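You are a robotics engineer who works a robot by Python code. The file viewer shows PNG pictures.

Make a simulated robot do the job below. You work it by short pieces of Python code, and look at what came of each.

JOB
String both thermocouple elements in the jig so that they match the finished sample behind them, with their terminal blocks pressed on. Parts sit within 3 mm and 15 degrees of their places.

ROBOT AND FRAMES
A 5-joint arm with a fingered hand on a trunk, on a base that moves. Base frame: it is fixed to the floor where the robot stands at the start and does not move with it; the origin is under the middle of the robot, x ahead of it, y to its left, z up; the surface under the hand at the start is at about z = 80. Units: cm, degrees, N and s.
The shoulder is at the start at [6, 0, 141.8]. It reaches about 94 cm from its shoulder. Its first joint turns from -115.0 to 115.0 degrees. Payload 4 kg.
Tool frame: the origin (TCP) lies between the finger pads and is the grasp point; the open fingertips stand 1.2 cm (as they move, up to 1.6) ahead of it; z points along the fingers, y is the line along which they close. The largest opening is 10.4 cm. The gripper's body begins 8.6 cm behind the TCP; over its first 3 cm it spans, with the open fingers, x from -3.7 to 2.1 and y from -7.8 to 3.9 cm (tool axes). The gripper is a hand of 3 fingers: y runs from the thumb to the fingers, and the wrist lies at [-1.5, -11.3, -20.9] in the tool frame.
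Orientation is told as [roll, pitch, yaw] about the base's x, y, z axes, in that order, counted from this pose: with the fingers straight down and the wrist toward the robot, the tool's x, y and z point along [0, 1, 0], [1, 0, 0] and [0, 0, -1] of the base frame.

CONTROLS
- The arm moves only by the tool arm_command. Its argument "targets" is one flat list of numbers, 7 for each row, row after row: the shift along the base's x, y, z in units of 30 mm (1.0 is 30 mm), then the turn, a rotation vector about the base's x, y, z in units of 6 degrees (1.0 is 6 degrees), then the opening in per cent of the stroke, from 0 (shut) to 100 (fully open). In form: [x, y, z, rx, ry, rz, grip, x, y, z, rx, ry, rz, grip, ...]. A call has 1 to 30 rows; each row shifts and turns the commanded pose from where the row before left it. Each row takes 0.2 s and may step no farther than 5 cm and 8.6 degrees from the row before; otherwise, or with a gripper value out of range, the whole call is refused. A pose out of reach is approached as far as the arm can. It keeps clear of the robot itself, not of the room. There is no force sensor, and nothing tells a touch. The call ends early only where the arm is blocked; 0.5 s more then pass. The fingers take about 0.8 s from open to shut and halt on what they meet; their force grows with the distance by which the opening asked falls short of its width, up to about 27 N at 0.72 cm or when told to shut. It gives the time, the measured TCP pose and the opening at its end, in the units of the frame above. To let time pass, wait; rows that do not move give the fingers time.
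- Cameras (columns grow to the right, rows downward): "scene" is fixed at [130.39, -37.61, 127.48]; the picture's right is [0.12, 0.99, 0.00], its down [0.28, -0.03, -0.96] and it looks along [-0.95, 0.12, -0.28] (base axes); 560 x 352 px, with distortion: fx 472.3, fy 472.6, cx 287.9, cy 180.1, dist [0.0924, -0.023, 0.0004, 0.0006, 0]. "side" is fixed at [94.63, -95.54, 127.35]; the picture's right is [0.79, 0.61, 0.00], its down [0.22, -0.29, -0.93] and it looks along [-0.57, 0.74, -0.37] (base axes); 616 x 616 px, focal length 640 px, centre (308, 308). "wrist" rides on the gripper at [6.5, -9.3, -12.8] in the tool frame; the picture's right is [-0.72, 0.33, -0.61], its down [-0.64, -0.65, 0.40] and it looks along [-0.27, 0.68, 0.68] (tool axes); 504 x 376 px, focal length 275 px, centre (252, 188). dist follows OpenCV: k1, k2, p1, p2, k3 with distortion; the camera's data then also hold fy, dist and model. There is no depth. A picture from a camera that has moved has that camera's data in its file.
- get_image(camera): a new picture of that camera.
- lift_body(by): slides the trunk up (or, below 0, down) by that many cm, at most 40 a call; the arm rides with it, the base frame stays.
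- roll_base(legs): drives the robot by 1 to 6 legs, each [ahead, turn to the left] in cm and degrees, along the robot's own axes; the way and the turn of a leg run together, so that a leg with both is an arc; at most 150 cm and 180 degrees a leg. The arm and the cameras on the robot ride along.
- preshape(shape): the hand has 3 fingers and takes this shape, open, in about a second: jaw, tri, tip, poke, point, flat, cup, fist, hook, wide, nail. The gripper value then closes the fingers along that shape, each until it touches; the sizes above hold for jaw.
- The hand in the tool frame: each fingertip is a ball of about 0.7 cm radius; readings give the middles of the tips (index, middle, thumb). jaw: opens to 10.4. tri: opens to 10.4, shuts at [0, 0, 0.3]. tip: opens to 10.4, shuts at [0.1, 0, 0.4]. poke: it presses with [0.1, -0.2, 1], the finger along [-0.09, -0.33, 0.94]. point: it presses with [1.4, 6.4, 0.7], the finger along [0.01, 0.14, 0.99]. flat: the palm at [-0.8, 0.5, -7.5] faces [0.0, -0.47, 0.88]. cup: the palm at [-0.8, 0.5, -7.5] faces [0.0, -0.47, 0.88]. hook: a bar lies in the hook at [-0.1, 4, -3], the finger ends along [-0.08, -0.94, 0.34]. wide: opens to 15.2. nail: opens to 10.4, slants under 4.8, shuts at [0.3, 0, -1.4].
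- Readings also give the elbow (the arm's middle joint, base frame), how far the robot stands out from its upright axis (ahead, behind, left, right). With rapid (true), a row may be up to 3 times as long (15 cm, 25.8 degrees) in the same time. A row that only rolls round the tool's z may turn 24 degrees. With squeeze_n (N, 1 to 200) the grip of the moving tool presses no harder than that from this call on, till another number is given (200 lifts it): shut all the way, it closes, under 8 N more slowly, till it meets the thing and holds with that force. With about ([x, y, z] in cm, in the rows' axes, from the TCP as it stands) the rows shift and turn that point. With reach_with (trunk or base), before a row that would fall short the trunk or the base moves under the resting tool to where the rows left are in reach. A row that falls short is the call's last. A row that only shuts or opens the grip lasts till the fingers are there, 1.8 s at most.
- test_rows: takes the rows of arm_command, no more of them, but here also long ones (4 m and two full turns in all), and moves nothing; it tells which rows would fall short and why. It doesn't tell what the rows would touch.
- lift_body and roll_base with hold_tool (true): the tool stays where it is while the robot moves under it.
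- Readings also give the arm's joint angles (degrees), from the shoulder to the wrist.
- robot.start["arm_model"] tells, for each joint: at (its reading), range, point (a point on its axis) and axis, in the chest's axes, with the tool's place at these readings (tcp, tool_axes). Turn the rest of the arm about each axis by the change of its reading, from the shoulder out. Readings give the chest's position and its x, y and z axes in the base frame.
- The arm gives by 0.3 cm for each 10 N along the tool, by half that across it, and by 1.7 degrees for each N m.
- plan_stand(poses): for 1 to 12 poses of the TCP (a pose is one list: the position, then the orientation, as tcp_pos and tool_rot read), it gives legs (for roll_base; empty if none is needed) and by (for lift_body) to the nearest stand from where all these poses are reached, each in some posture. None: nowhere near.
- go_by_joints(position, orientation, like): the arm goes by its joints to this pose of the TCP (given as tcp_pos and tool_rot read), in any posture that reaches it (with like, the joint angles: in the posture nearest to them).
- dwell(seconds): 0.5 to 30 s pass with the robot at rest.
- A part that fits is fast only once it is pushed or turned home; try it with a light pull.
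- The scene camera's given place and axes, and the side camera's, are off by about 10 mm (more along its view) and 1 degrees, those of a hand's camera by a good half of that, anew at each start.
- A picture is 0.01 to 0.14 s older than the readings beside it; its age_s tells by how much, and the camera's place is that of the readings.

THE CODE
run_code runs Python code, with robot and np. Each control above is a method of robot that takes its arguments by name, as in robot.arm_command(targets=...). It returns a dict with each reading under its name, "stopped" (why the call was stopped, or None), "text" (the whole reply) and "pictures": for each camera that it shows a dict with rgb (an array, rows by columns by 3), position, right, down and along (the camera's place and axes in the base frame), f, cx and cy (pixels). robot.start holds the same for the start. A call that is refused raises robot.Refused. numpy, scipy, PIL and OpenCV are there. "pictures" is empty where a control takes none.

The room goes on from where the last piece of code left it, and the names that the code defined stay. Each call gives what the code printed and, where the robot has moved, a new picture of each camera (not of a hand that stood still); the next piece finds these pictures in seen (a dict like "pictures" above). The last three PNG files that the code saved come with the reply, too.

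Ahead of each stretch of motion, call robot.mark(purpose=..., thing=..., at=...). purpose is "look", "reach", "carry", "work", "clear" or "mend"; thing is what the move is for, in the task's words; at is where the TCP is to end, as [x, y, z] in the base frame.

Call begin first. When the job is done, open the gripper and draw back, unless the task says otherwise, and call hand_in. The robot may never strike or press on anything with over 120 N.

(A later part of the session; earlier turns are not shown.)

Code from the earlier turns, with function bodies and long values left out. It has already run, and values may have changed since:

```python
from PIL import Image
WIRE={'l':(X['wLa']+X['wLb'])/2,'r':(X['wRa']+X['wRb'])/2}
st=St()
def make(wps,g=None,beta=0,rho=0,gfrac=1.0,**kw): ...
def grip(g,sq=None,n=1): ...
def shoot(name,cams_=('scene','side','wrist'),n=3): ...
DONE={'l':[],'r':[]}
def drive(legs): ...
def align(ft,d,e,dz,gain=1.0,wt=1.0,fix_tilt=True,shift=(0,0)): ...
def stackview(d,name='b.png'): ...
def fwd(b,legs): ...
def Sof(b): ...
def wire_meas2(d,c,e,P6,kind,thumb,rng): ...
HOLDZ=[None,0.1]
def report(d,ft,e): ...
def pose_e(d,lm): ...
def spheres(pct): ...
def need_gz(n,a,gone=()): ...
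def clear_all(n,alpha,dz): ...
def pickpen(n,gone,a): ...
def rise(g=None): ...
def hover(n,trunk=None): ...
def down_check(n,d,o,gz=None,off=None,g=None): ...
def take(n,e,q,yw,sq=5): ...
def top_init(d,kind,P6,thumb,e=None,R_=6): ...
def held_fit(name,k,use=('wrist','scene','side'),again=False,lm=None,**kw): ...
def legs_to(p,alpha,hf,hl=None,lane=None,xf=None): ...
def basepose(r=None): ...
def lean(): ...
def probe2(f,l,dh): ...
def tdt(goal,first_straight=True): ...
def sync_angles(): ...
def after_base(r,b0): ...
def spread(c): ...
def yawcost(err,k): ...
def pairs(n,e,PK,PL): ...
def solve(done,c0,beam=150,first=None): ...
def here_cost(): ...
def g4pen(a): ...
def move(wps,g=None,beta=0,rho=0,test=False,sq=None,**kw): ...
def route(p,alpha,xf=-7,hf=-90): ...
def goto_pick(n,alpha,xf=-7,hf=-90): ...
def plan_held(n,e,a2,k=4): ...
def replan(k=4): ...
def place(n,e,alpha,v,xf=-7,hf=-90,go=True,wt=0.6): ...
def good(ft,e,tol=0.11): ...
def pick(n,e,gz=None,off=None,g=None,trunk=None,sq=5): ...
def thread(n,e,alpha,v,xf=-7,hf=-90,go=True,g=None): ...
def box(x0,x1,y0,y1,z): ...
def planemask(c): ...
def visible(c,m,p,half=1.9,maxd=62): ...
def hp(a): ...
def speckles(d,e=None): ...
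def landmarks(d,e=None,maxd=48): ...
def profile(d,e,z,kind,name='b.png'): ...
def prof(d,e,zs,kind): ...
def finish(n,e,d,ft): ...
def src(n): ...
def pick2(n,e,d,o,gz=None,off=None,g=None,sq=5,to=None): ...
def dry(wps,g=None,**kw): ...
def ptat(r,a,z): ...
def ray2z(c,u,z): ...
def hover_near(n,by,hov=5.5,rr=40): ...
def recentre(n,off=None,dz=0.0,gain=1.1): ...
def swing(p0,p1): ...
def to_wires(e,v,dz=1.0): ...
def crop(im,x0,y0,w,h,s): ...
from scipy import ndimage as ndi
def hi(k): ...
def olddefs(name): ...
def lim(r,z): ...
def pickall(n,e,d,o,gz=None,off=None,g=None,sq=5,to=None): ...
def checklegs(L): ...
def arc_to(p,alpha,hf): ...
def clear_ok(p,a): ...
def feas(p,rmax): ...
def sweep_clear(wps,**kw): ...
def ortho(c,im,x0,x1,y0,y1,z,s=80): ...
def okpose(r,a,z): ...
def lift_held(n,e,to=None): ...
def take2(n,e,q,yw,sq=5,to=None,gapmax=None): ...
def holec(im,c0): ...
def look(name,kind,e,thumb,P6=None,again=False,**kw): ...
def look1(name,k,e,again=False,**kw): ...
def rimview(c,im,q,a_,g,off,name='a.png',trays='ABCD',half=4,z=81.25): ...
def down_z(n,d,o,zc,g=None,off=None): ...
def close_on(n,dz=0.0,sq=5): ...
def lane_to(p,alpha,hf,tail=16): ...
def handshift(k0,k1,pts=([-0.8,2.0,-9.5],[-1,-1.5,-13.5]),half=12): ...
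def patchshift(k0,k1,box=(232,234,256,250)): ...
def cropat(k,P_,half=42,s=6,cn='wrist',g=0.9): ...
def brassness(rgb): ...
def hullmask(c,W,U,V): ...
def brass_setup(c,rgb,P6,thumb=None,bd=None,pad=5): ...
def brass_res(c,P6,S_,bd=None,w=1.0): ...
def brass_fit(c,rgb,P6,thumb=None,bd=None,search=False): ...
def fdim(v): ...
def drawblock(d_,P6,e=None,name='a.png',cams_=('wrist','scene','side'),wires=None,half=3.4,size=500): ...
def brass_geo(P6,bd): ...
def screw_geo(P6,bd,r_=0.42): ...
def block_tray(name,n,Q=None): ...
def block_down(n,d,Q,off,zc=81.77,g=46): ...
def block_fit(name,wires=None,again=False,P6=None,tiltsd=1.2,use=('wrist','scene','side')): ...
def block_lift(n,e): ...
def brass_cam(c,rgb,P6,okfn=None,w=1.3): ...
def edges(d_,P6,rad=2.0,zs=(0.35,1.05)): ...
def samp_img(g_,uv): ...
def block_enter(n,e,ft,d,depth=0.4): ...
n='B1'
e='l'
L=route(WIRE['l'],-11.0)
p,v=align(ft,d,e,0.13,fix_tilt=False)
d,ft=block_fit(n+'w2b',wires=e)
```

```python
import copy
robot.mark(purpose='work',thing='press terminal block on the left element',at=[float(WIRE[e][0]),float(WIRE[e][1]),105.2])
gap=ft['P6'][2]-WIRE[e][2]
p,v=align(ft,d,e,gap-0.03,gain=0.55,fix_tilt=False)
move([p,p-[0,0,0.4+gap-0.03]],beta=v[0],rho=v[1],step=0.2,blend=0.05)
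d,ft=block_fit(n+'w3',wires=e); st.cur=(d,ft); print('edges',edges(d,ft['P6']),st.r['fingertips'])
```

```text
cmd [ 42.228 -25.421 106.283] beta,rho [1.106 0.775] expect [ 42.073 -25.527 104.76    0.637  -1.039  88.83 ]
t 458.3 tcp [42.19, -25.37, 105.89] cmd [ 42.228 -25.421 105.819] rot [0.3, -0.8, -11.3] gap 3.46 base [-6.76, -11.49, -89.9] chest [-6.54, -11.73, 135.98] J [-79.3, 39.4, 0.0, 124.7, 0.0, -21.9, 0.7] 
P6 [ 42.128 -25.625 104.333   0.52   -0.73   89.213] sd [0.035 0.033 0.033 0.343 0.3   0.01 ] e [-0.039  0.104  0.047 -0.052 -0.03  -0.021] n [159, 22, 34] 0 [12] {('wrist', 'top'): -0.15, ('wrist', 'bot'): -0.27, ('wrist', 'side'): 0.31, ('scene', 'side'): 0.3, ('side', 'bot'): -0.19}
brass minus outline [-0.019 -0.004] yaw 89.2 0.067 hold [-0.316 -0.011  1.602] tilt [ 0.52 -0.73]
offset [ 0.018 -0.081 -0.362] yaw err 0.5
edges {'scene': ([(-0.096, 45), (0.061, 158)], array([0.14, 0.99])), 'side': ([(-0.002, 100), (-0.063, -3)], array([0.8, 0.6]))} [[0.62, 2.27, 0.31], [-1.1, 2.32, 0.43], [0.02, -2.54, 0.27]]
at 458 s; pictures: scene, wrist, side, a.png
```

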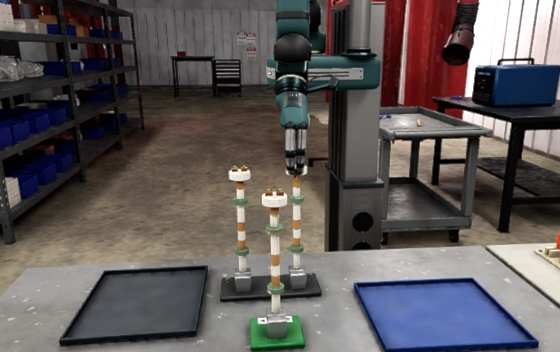

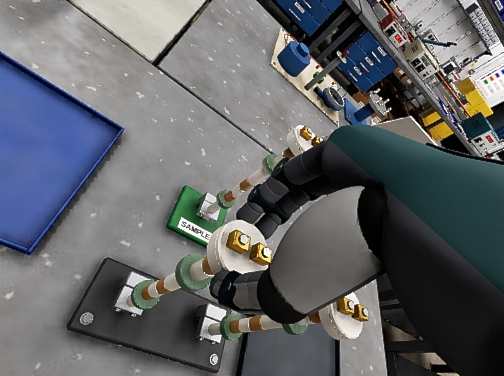

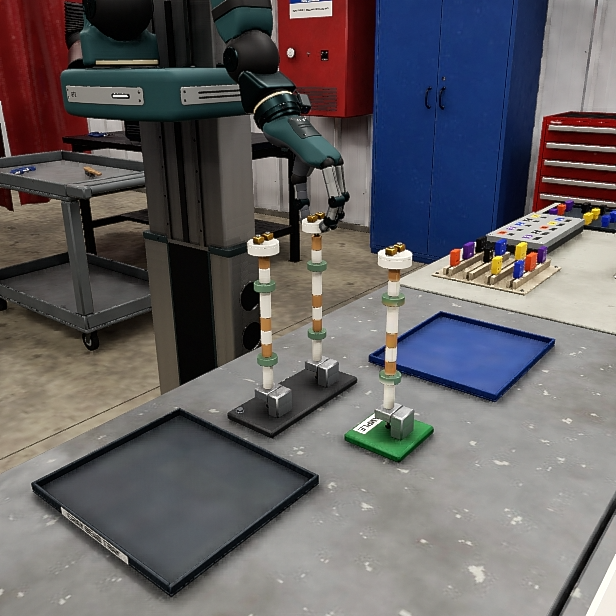

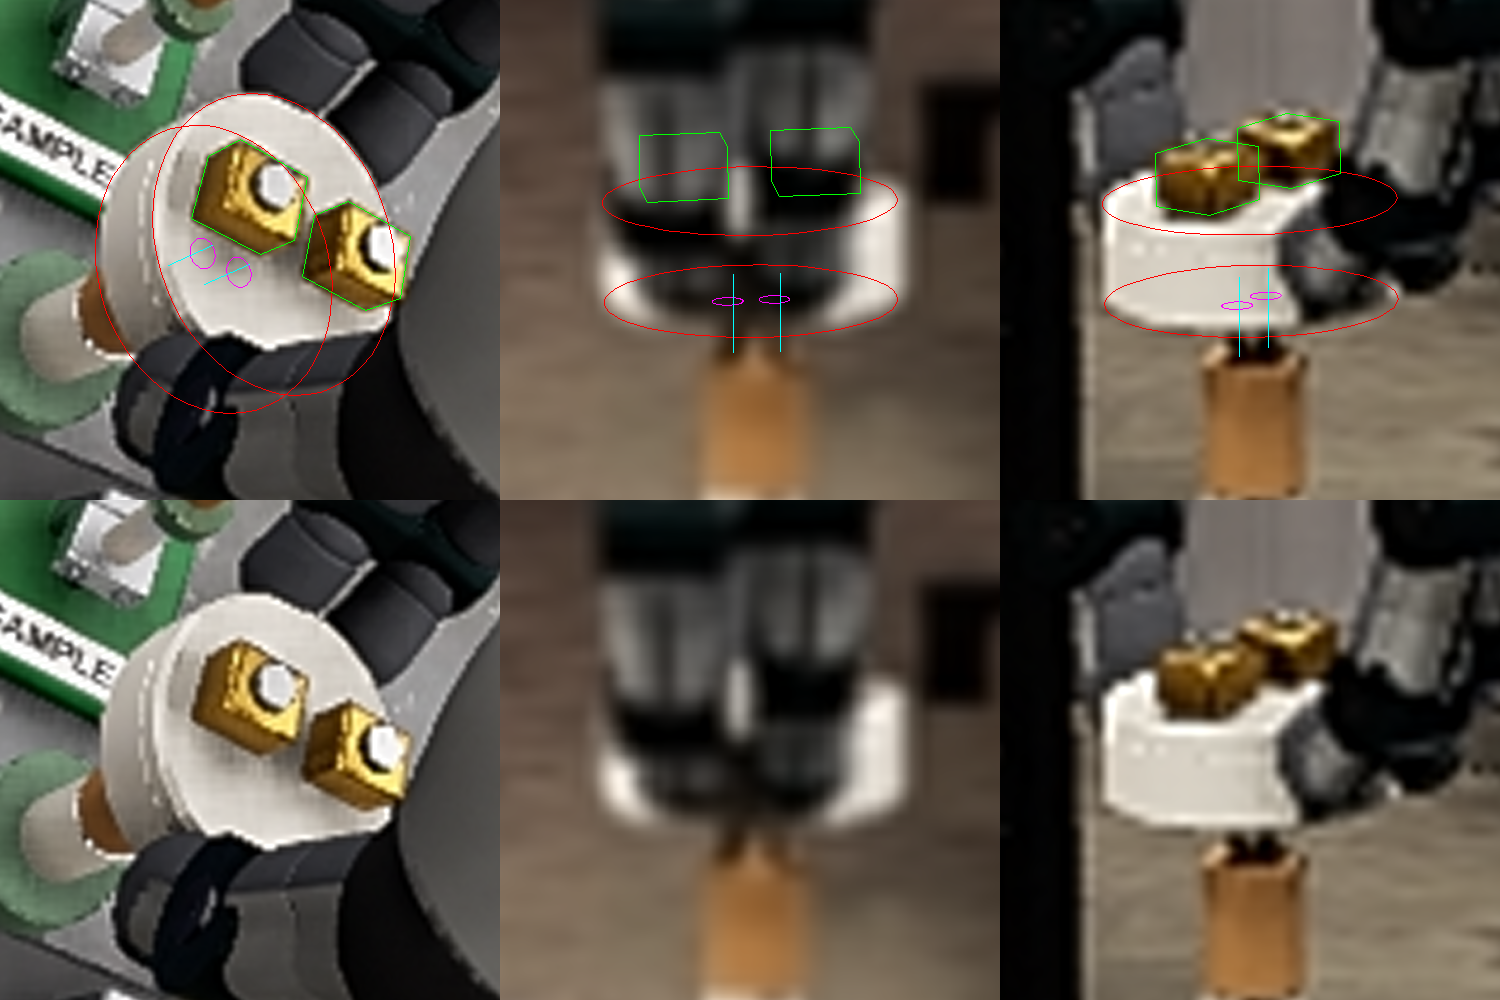

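```python
Q=ft['P6'].copy(); dz=Q[2]-103.68+0.35
move([st.p+[0,0.04,-dz]],beta=st.beta,rho=st.rho,step=0.22,sq=20)
Q[2]=103.68; Q[:2]=WIRE[e][:2]; HOLDZ[0]=None
d,ft=block_fit(n+'w4',wires=e,P6=Q); st.cur=(d,ft); stackview(d); print(st.r['fingertips'])
```

```text
t 460.1 tcp [42.25, -25.24, 105.22] cmd [ 42.228 -25.381 104.815] rot [0.4, -0.9, -11.3] gap 3.19 base [-6.76, -11.49, -89.9] chest [-6.59, -11.68, 135.99] J [-79.4, 40.7, 0.0, 124.4, 0.0, -23.1, 0.8] 
P6 [ 42.077 -25.568 103.689   0.262   0.385  90.576] sd [0.034 0.024 0.034 0.344 0.312 0.01 ] e [ 0.048  0.08  -0.039 -0.04  -0.062  0.046] n [150, 20, 30] 0 [14] {('wrist', 'side'): 0.26, ('scene', 'bot'): 0.32, ('scene', 'side'): 0.22}
brass minus outline [-0.003  0.007] yaw 90.5 0.067 hold [-0.355 -0.079  1.39 ] tilt [0.262 0.385]
offset [-0.033 -0.025 -1.006] yaw err 1.8
[[0.69, 2.2, 0.39], [-1.06, 2.27, 0.41], [0.01, -2.44, 0.29]]
at 460 s; pictures: scene, wrist, side, a.png, b.png
```

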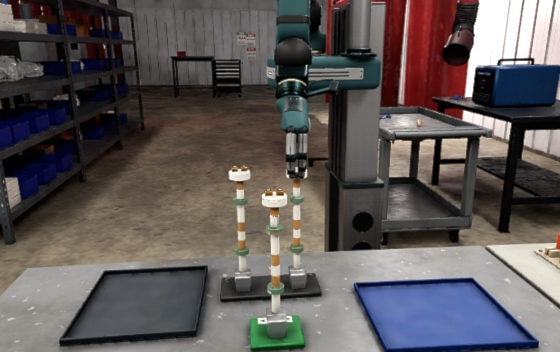

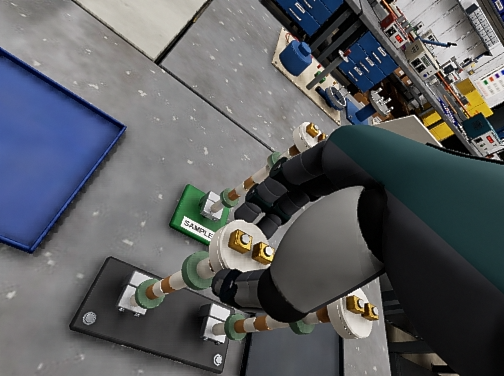

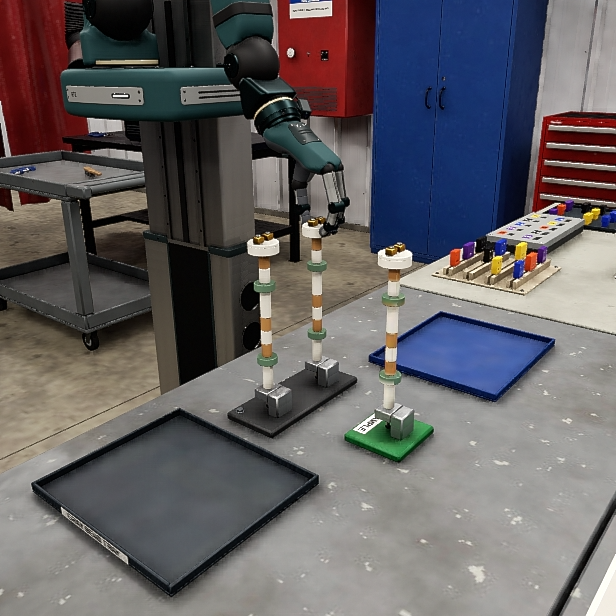

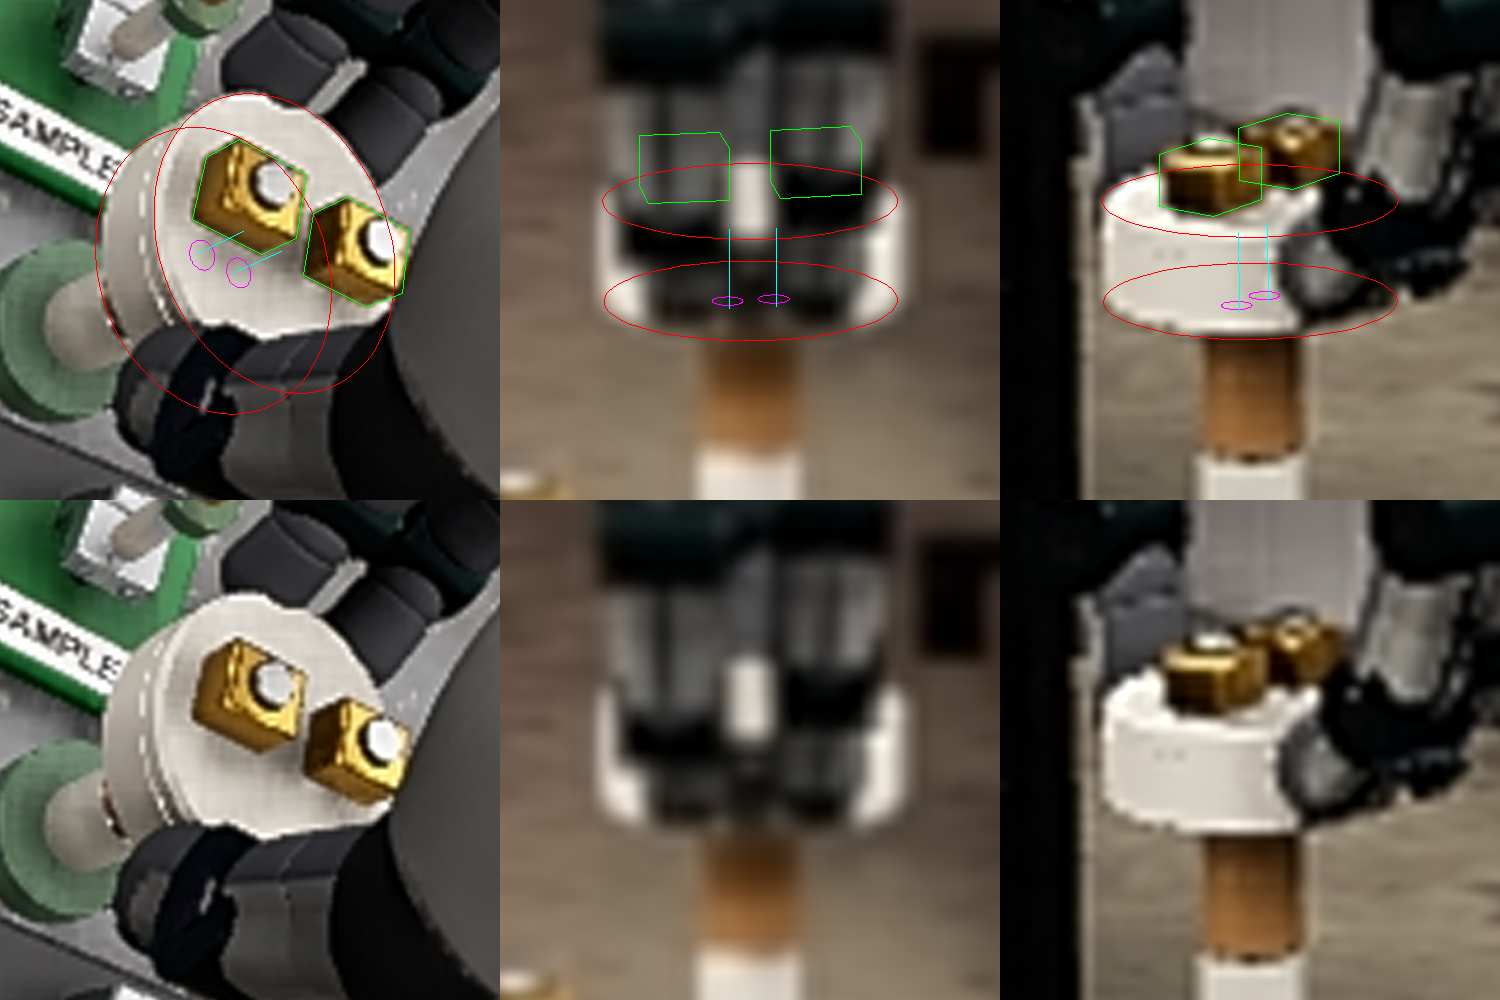

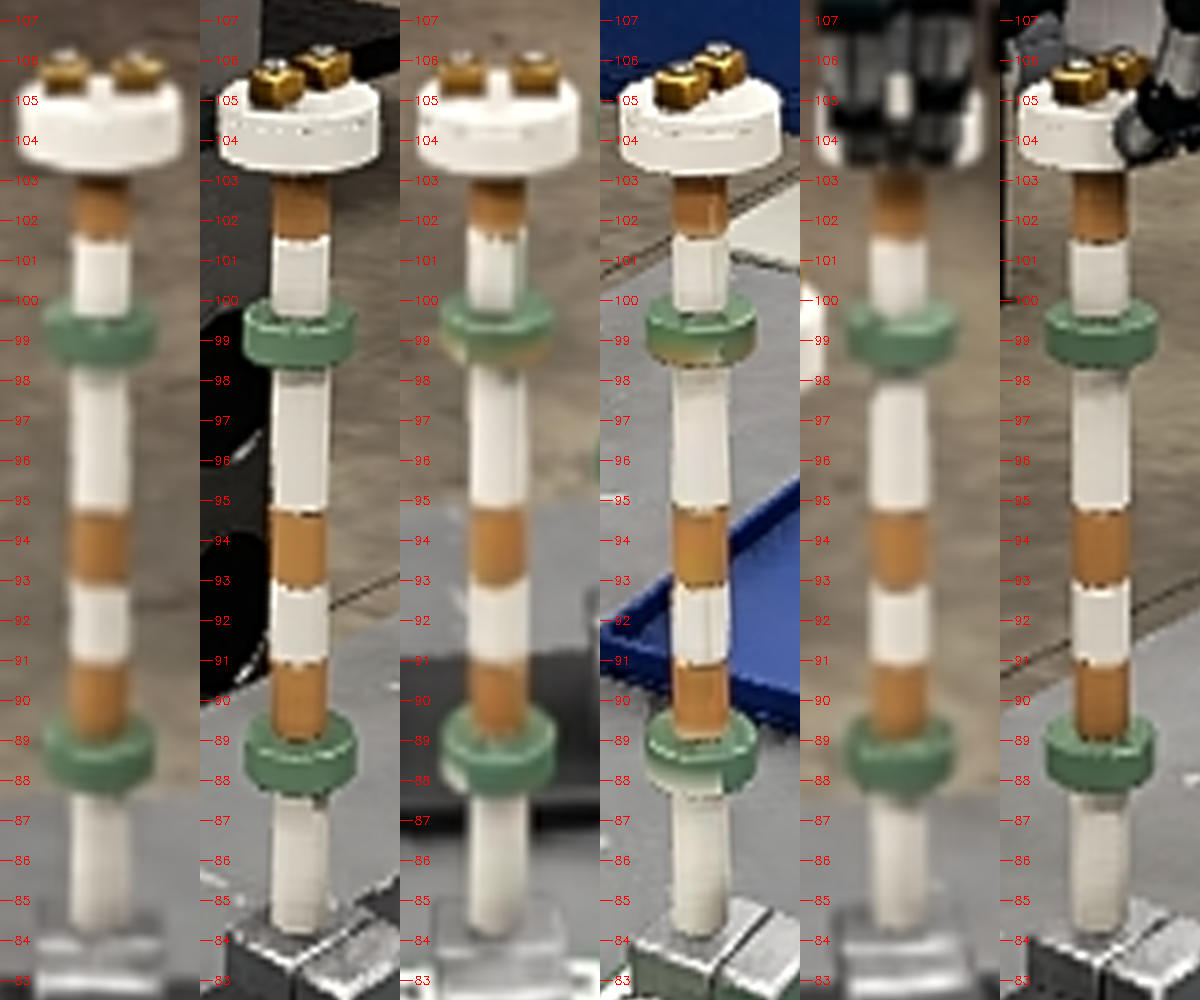

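```python
robot.mark(purpose='work',thing='light pull on the terminal block of the left element',at=[42.2,-25.3,105.5])
Q=ft['P6'].copy()
move([st.p+[0,0,0.32]],beta=st.beta,rho=st.rho,step=0.35,sq=20)
move([st.p+[0,0,0.45]],beta=st.beta,rho=st.rho,step=0.23,sq=2.5)
print(st.r['fingertips'])
d,ft=block_fit(n+'w5',wires=e,P6=Q); stackview(d)
```

```text
t 460.7 tcp [42.18, -25.22, 105.2] cmd [ 42.228 -25.381 105.135] rot [0.4, -0.8, -11.3] gap 3.14 base [-6.76, -11.49, -89.9] chest [-6.54, -11.68, 135.97] J [-79.4, 40.5, 0.0, 124.4, 0.0, -22.8, 0.8] 
t 461.6 tcp [42.33, -25.36, 105.45] cmd [ 42.228 -25.381 105.585] rot [0.4, -0.7, -11.3] gap 3.23 base [-6.76, -11.5, -90.0] chest [-6.5, -11.74, 135.97] J [-79.4, 40.1, 0.0, 124.5, 0.0, -22.4, 0.8] 
[[0.52, 2.29, 0.37], [-1.06, 2.27, 0.41], [0.03, -2.64, 0.24]]
P6 [ 42.106 -25.576 103.655  -0.043   0.107  90.625] sd [0.029 0.019 0.033 0.342 0.308 0.01 ] e [-0.034  0.011 -0.016 -0.061  0.003 -0.007] n [154, 35, 43] 0 [13] {('wrist', 'side'): 0.21, ('scene', 'bot'): 0.2, ('scene', 'side'): 0.17}
brass minus outline [-0.009 -0.007] yaw 90.5 0.079 hold [-0.407 -0.035  1.797] tilt [-0.043  0.107]
offset [-0.004 -0.032 -1.04 ] yaw err 1.8
at 462 s; pictures: scene, wrist, side, a.png, b.png
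```

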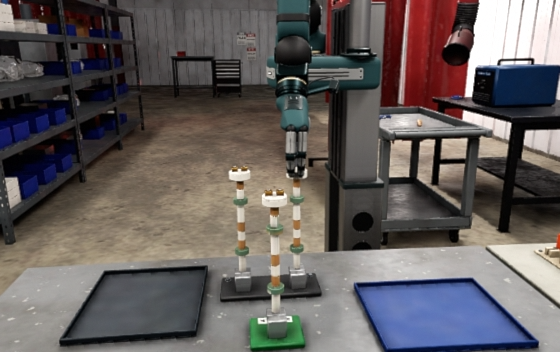

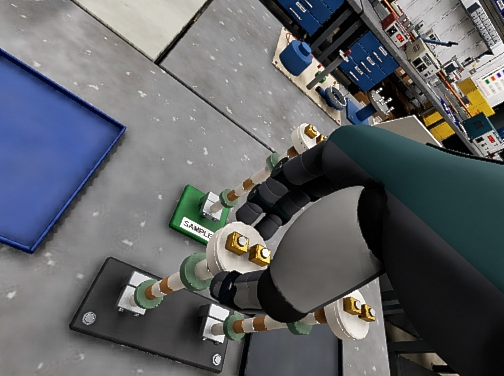

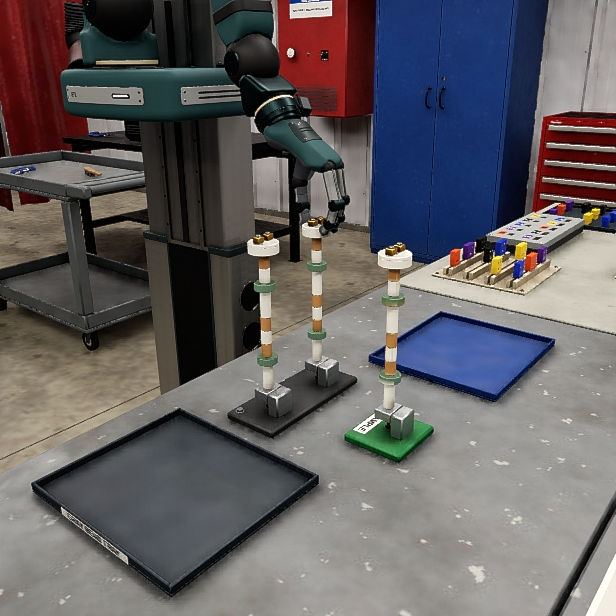

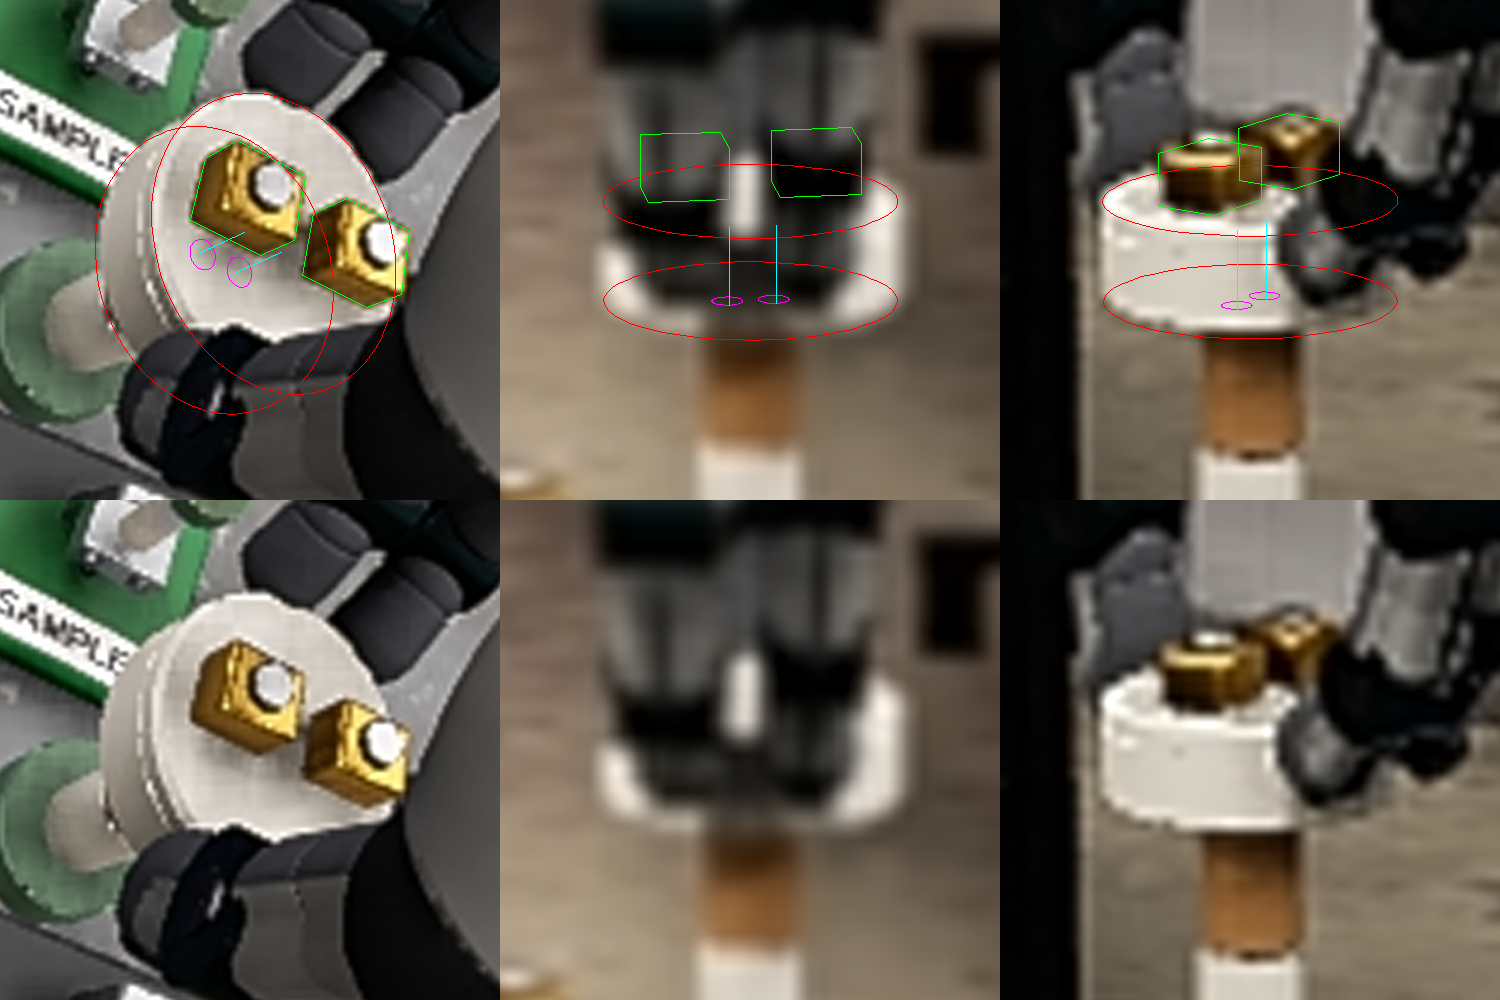

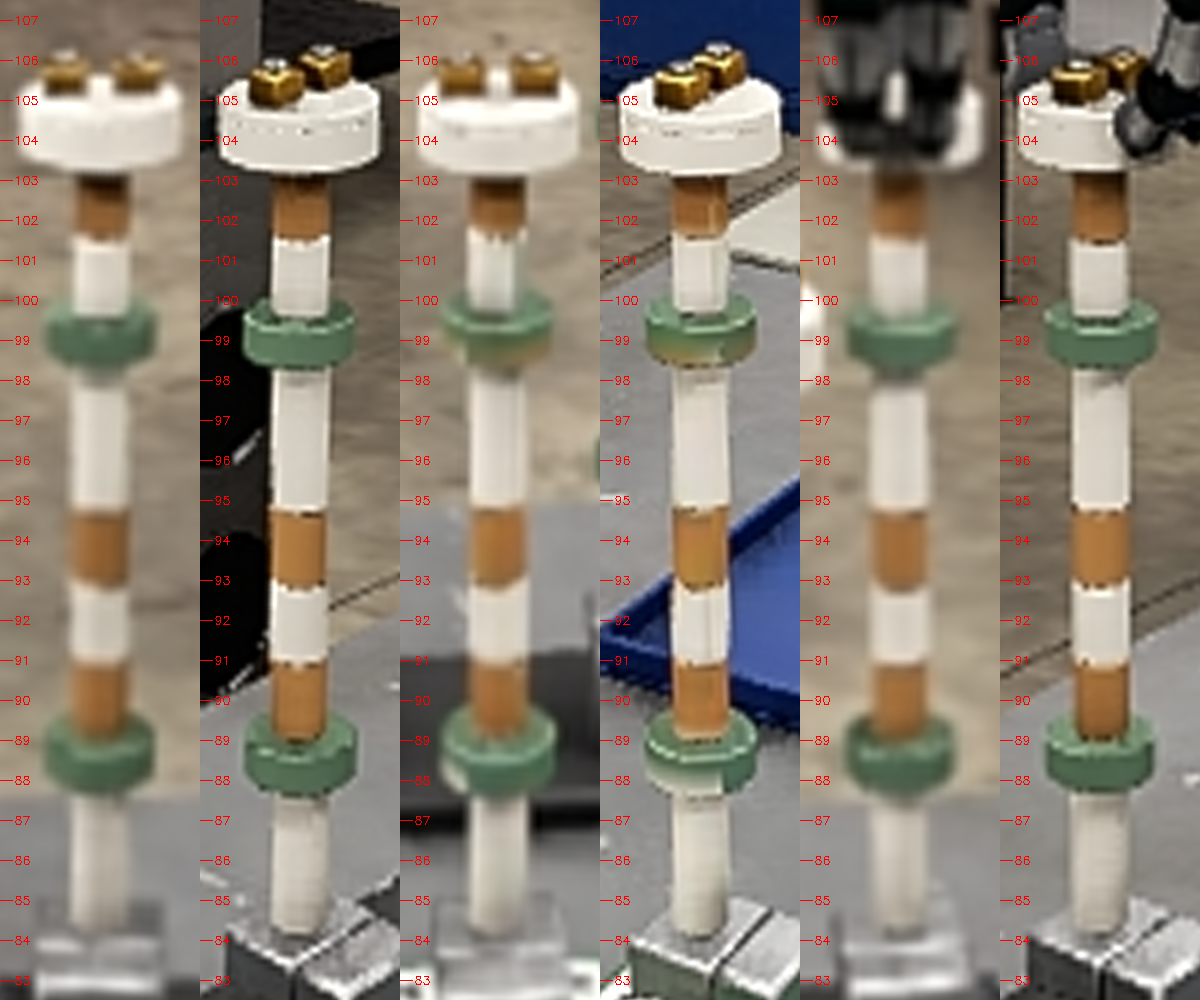

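```python
DONE['l'].append('B1'); st.held=None
pe=np.array([41.0,-13.0,117.0])
robot.mark(purpose='clear',thing='terminal block on the left element',at=[float(x) for x in pe])
grip(55,200,n=1)
p0=np.r_[st.p[:2],112.0]
rows,_,_=make([p0,pe],70,0,0,step=3.5,blend=2.5); print((st.p+np.cumsum(rows[:,:3]*3,0)).round(1), rows[:,6])
move([p0,pe],g=70,beta=0,rho=0,step=3.5,blend=2.5)
d=shoot('end',n=5); stackview(d)
print(DONE)
```

```text
t 462.7 tcp [42.27, -25.39, 105.6] cmd [ 42.228 -25.381 105.585] rot [0.4, -0.8, -11.3] gap 5.73 base [-6.76, -11.49, -89.9] chest [-6.55, -11.72, 135.98] J [-79.3, 39.8, 0.0, 124.7, 0.0, -22.4, 0.8] 
[[0.62, 3.45, 0.33], [-1.2, 3.59, 0.4], [-0.03, -3.69, 0.24]]
[[ 42.2 -25.4 107. ]
 [ 42.2 -25.4 109.6]
 [ 42.1 -24.2 112.3]
 [ 41.8 -21.5 113.6]
 [ 41.6 -18.6 114.7]
 [ 41.3 -15.8 115.9]
 [ 41.1 -13.8 116.7]
 [ 41.  -13.  117. ]] [56.071 58.095 60.476 62.857 65.238 67.619 69.286 70.   ]
t 464.9 tcp [40.98, -12.94, 117.11] cmd [ 41. -13. 117.] rot [-0.1, -0.1, 3.8] gap 7.25 base [-6.76, -11.49, -89.9] chest [-6.55, -11.72, 135.98] J [-93.8, 20.0, 0.0, 129.1, 0.0, -6.0, -0.1] 
{'l': ['L1', 'G1', 'O2', 'W2', 'O3', 'L2', 'G4', 'W1', 'O1', 'B1'], 'r': ['L4', 'G2', 'O4', 'W3', 'O5', 'L3', 'G3', 'W4', 'O6', 'B2']}
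at 465 s; pictures: scene, wrist, side, b.png
```

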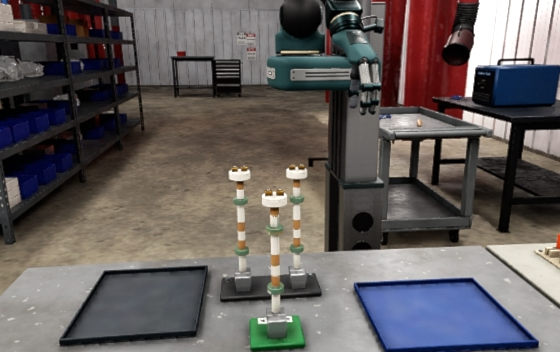

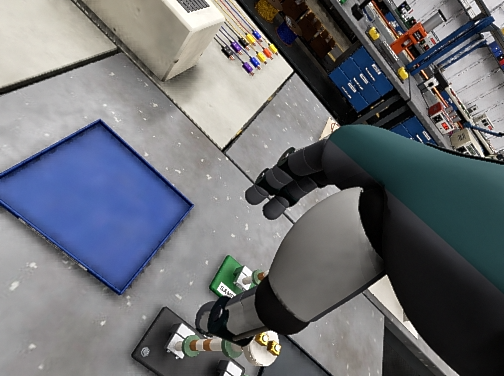

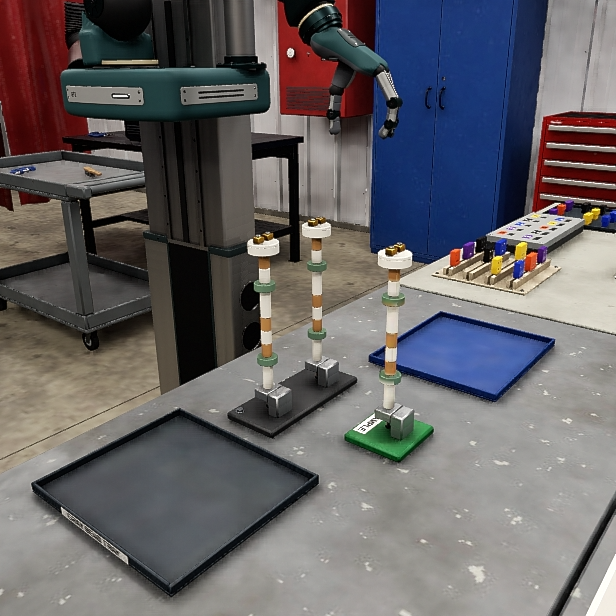

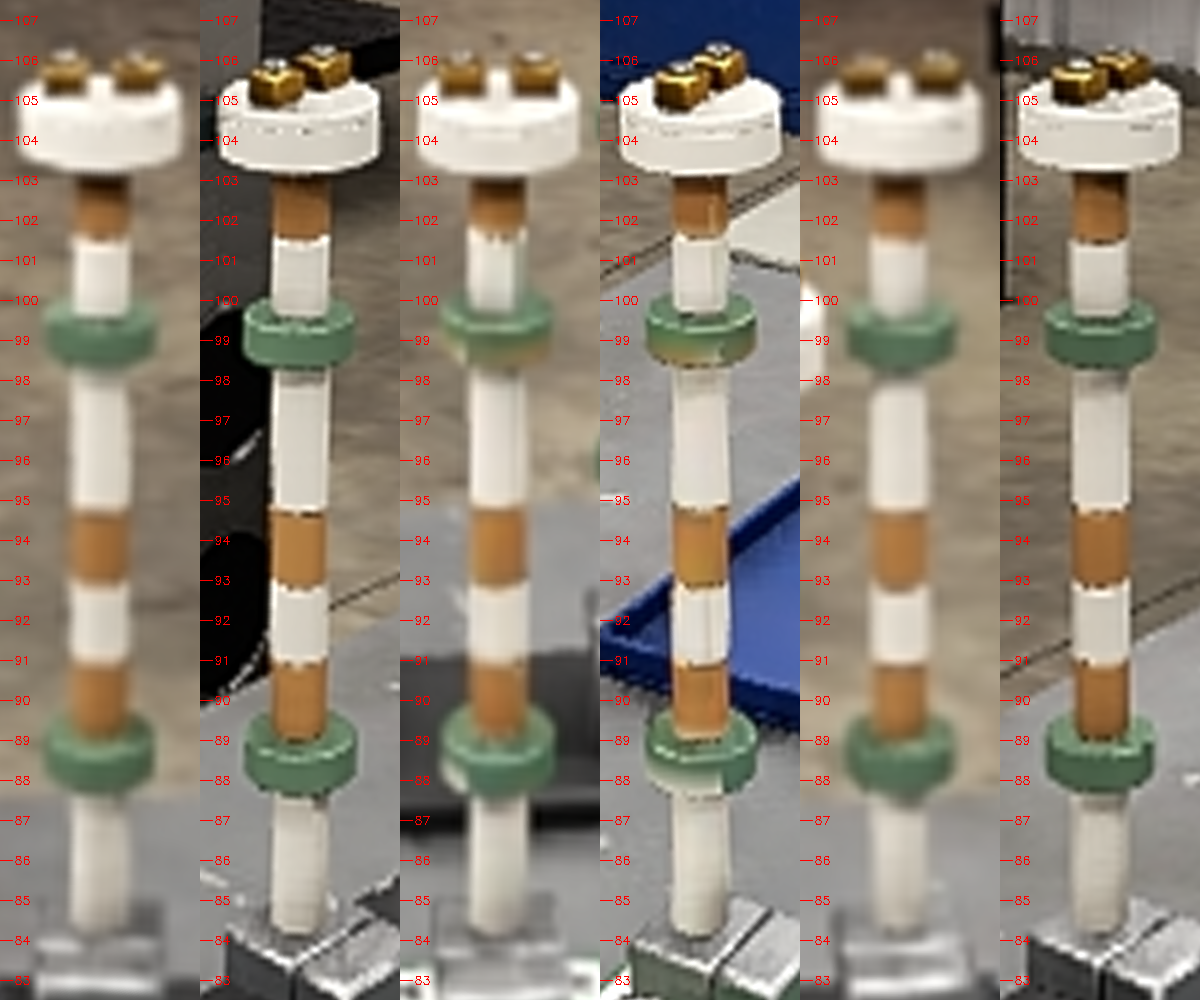

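```python
s0=robot.start['pictures']
for c,fn in (('side','a.png'),('scene','b.png')):
    a=np.asarray(s0[c]['rgb']).astype(np.float32); b=np.asarray(d[c]['rgb']).astype(np.float32)
    b2=b*(np.median(a,(0,1))/np.median(b,(0,1)))
    df=np.clip(np.abs(ndi.gaussian_filter(a,(1,1,0))-ndi.gaussian_filter(b2,(1,1,0)))*3,0,255)
    Image.fromarray(np.hstack([a,b,df]).astype(np.uint8)).save(fn)
```

```text
at 465 s; pictures: a.png, b.png
```

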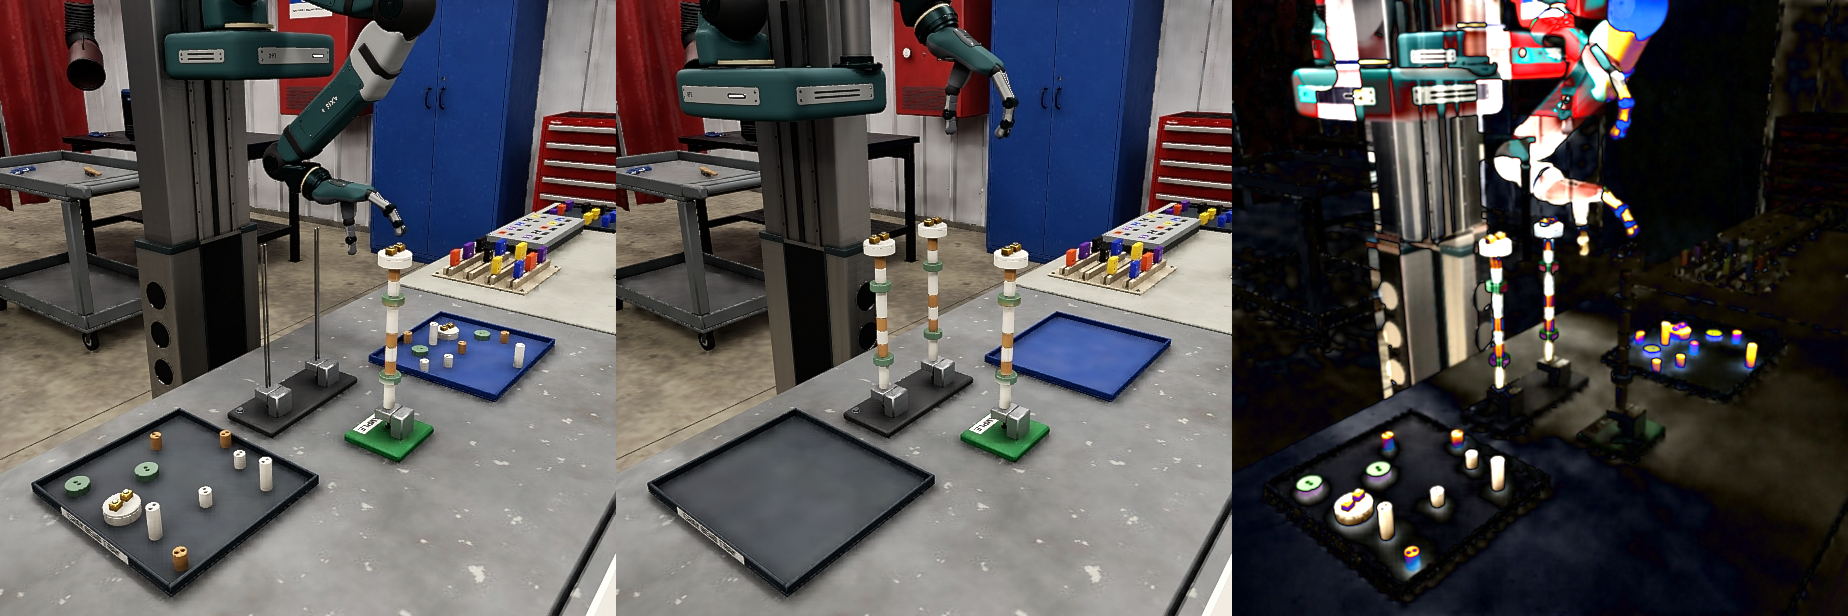

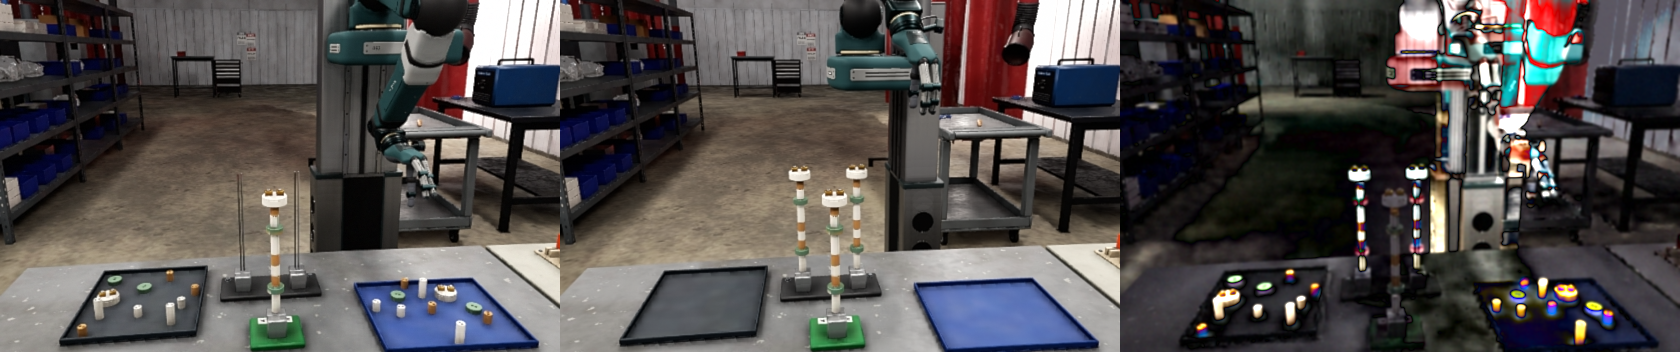

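Request:
hand_in()

```text
Handed in.
```

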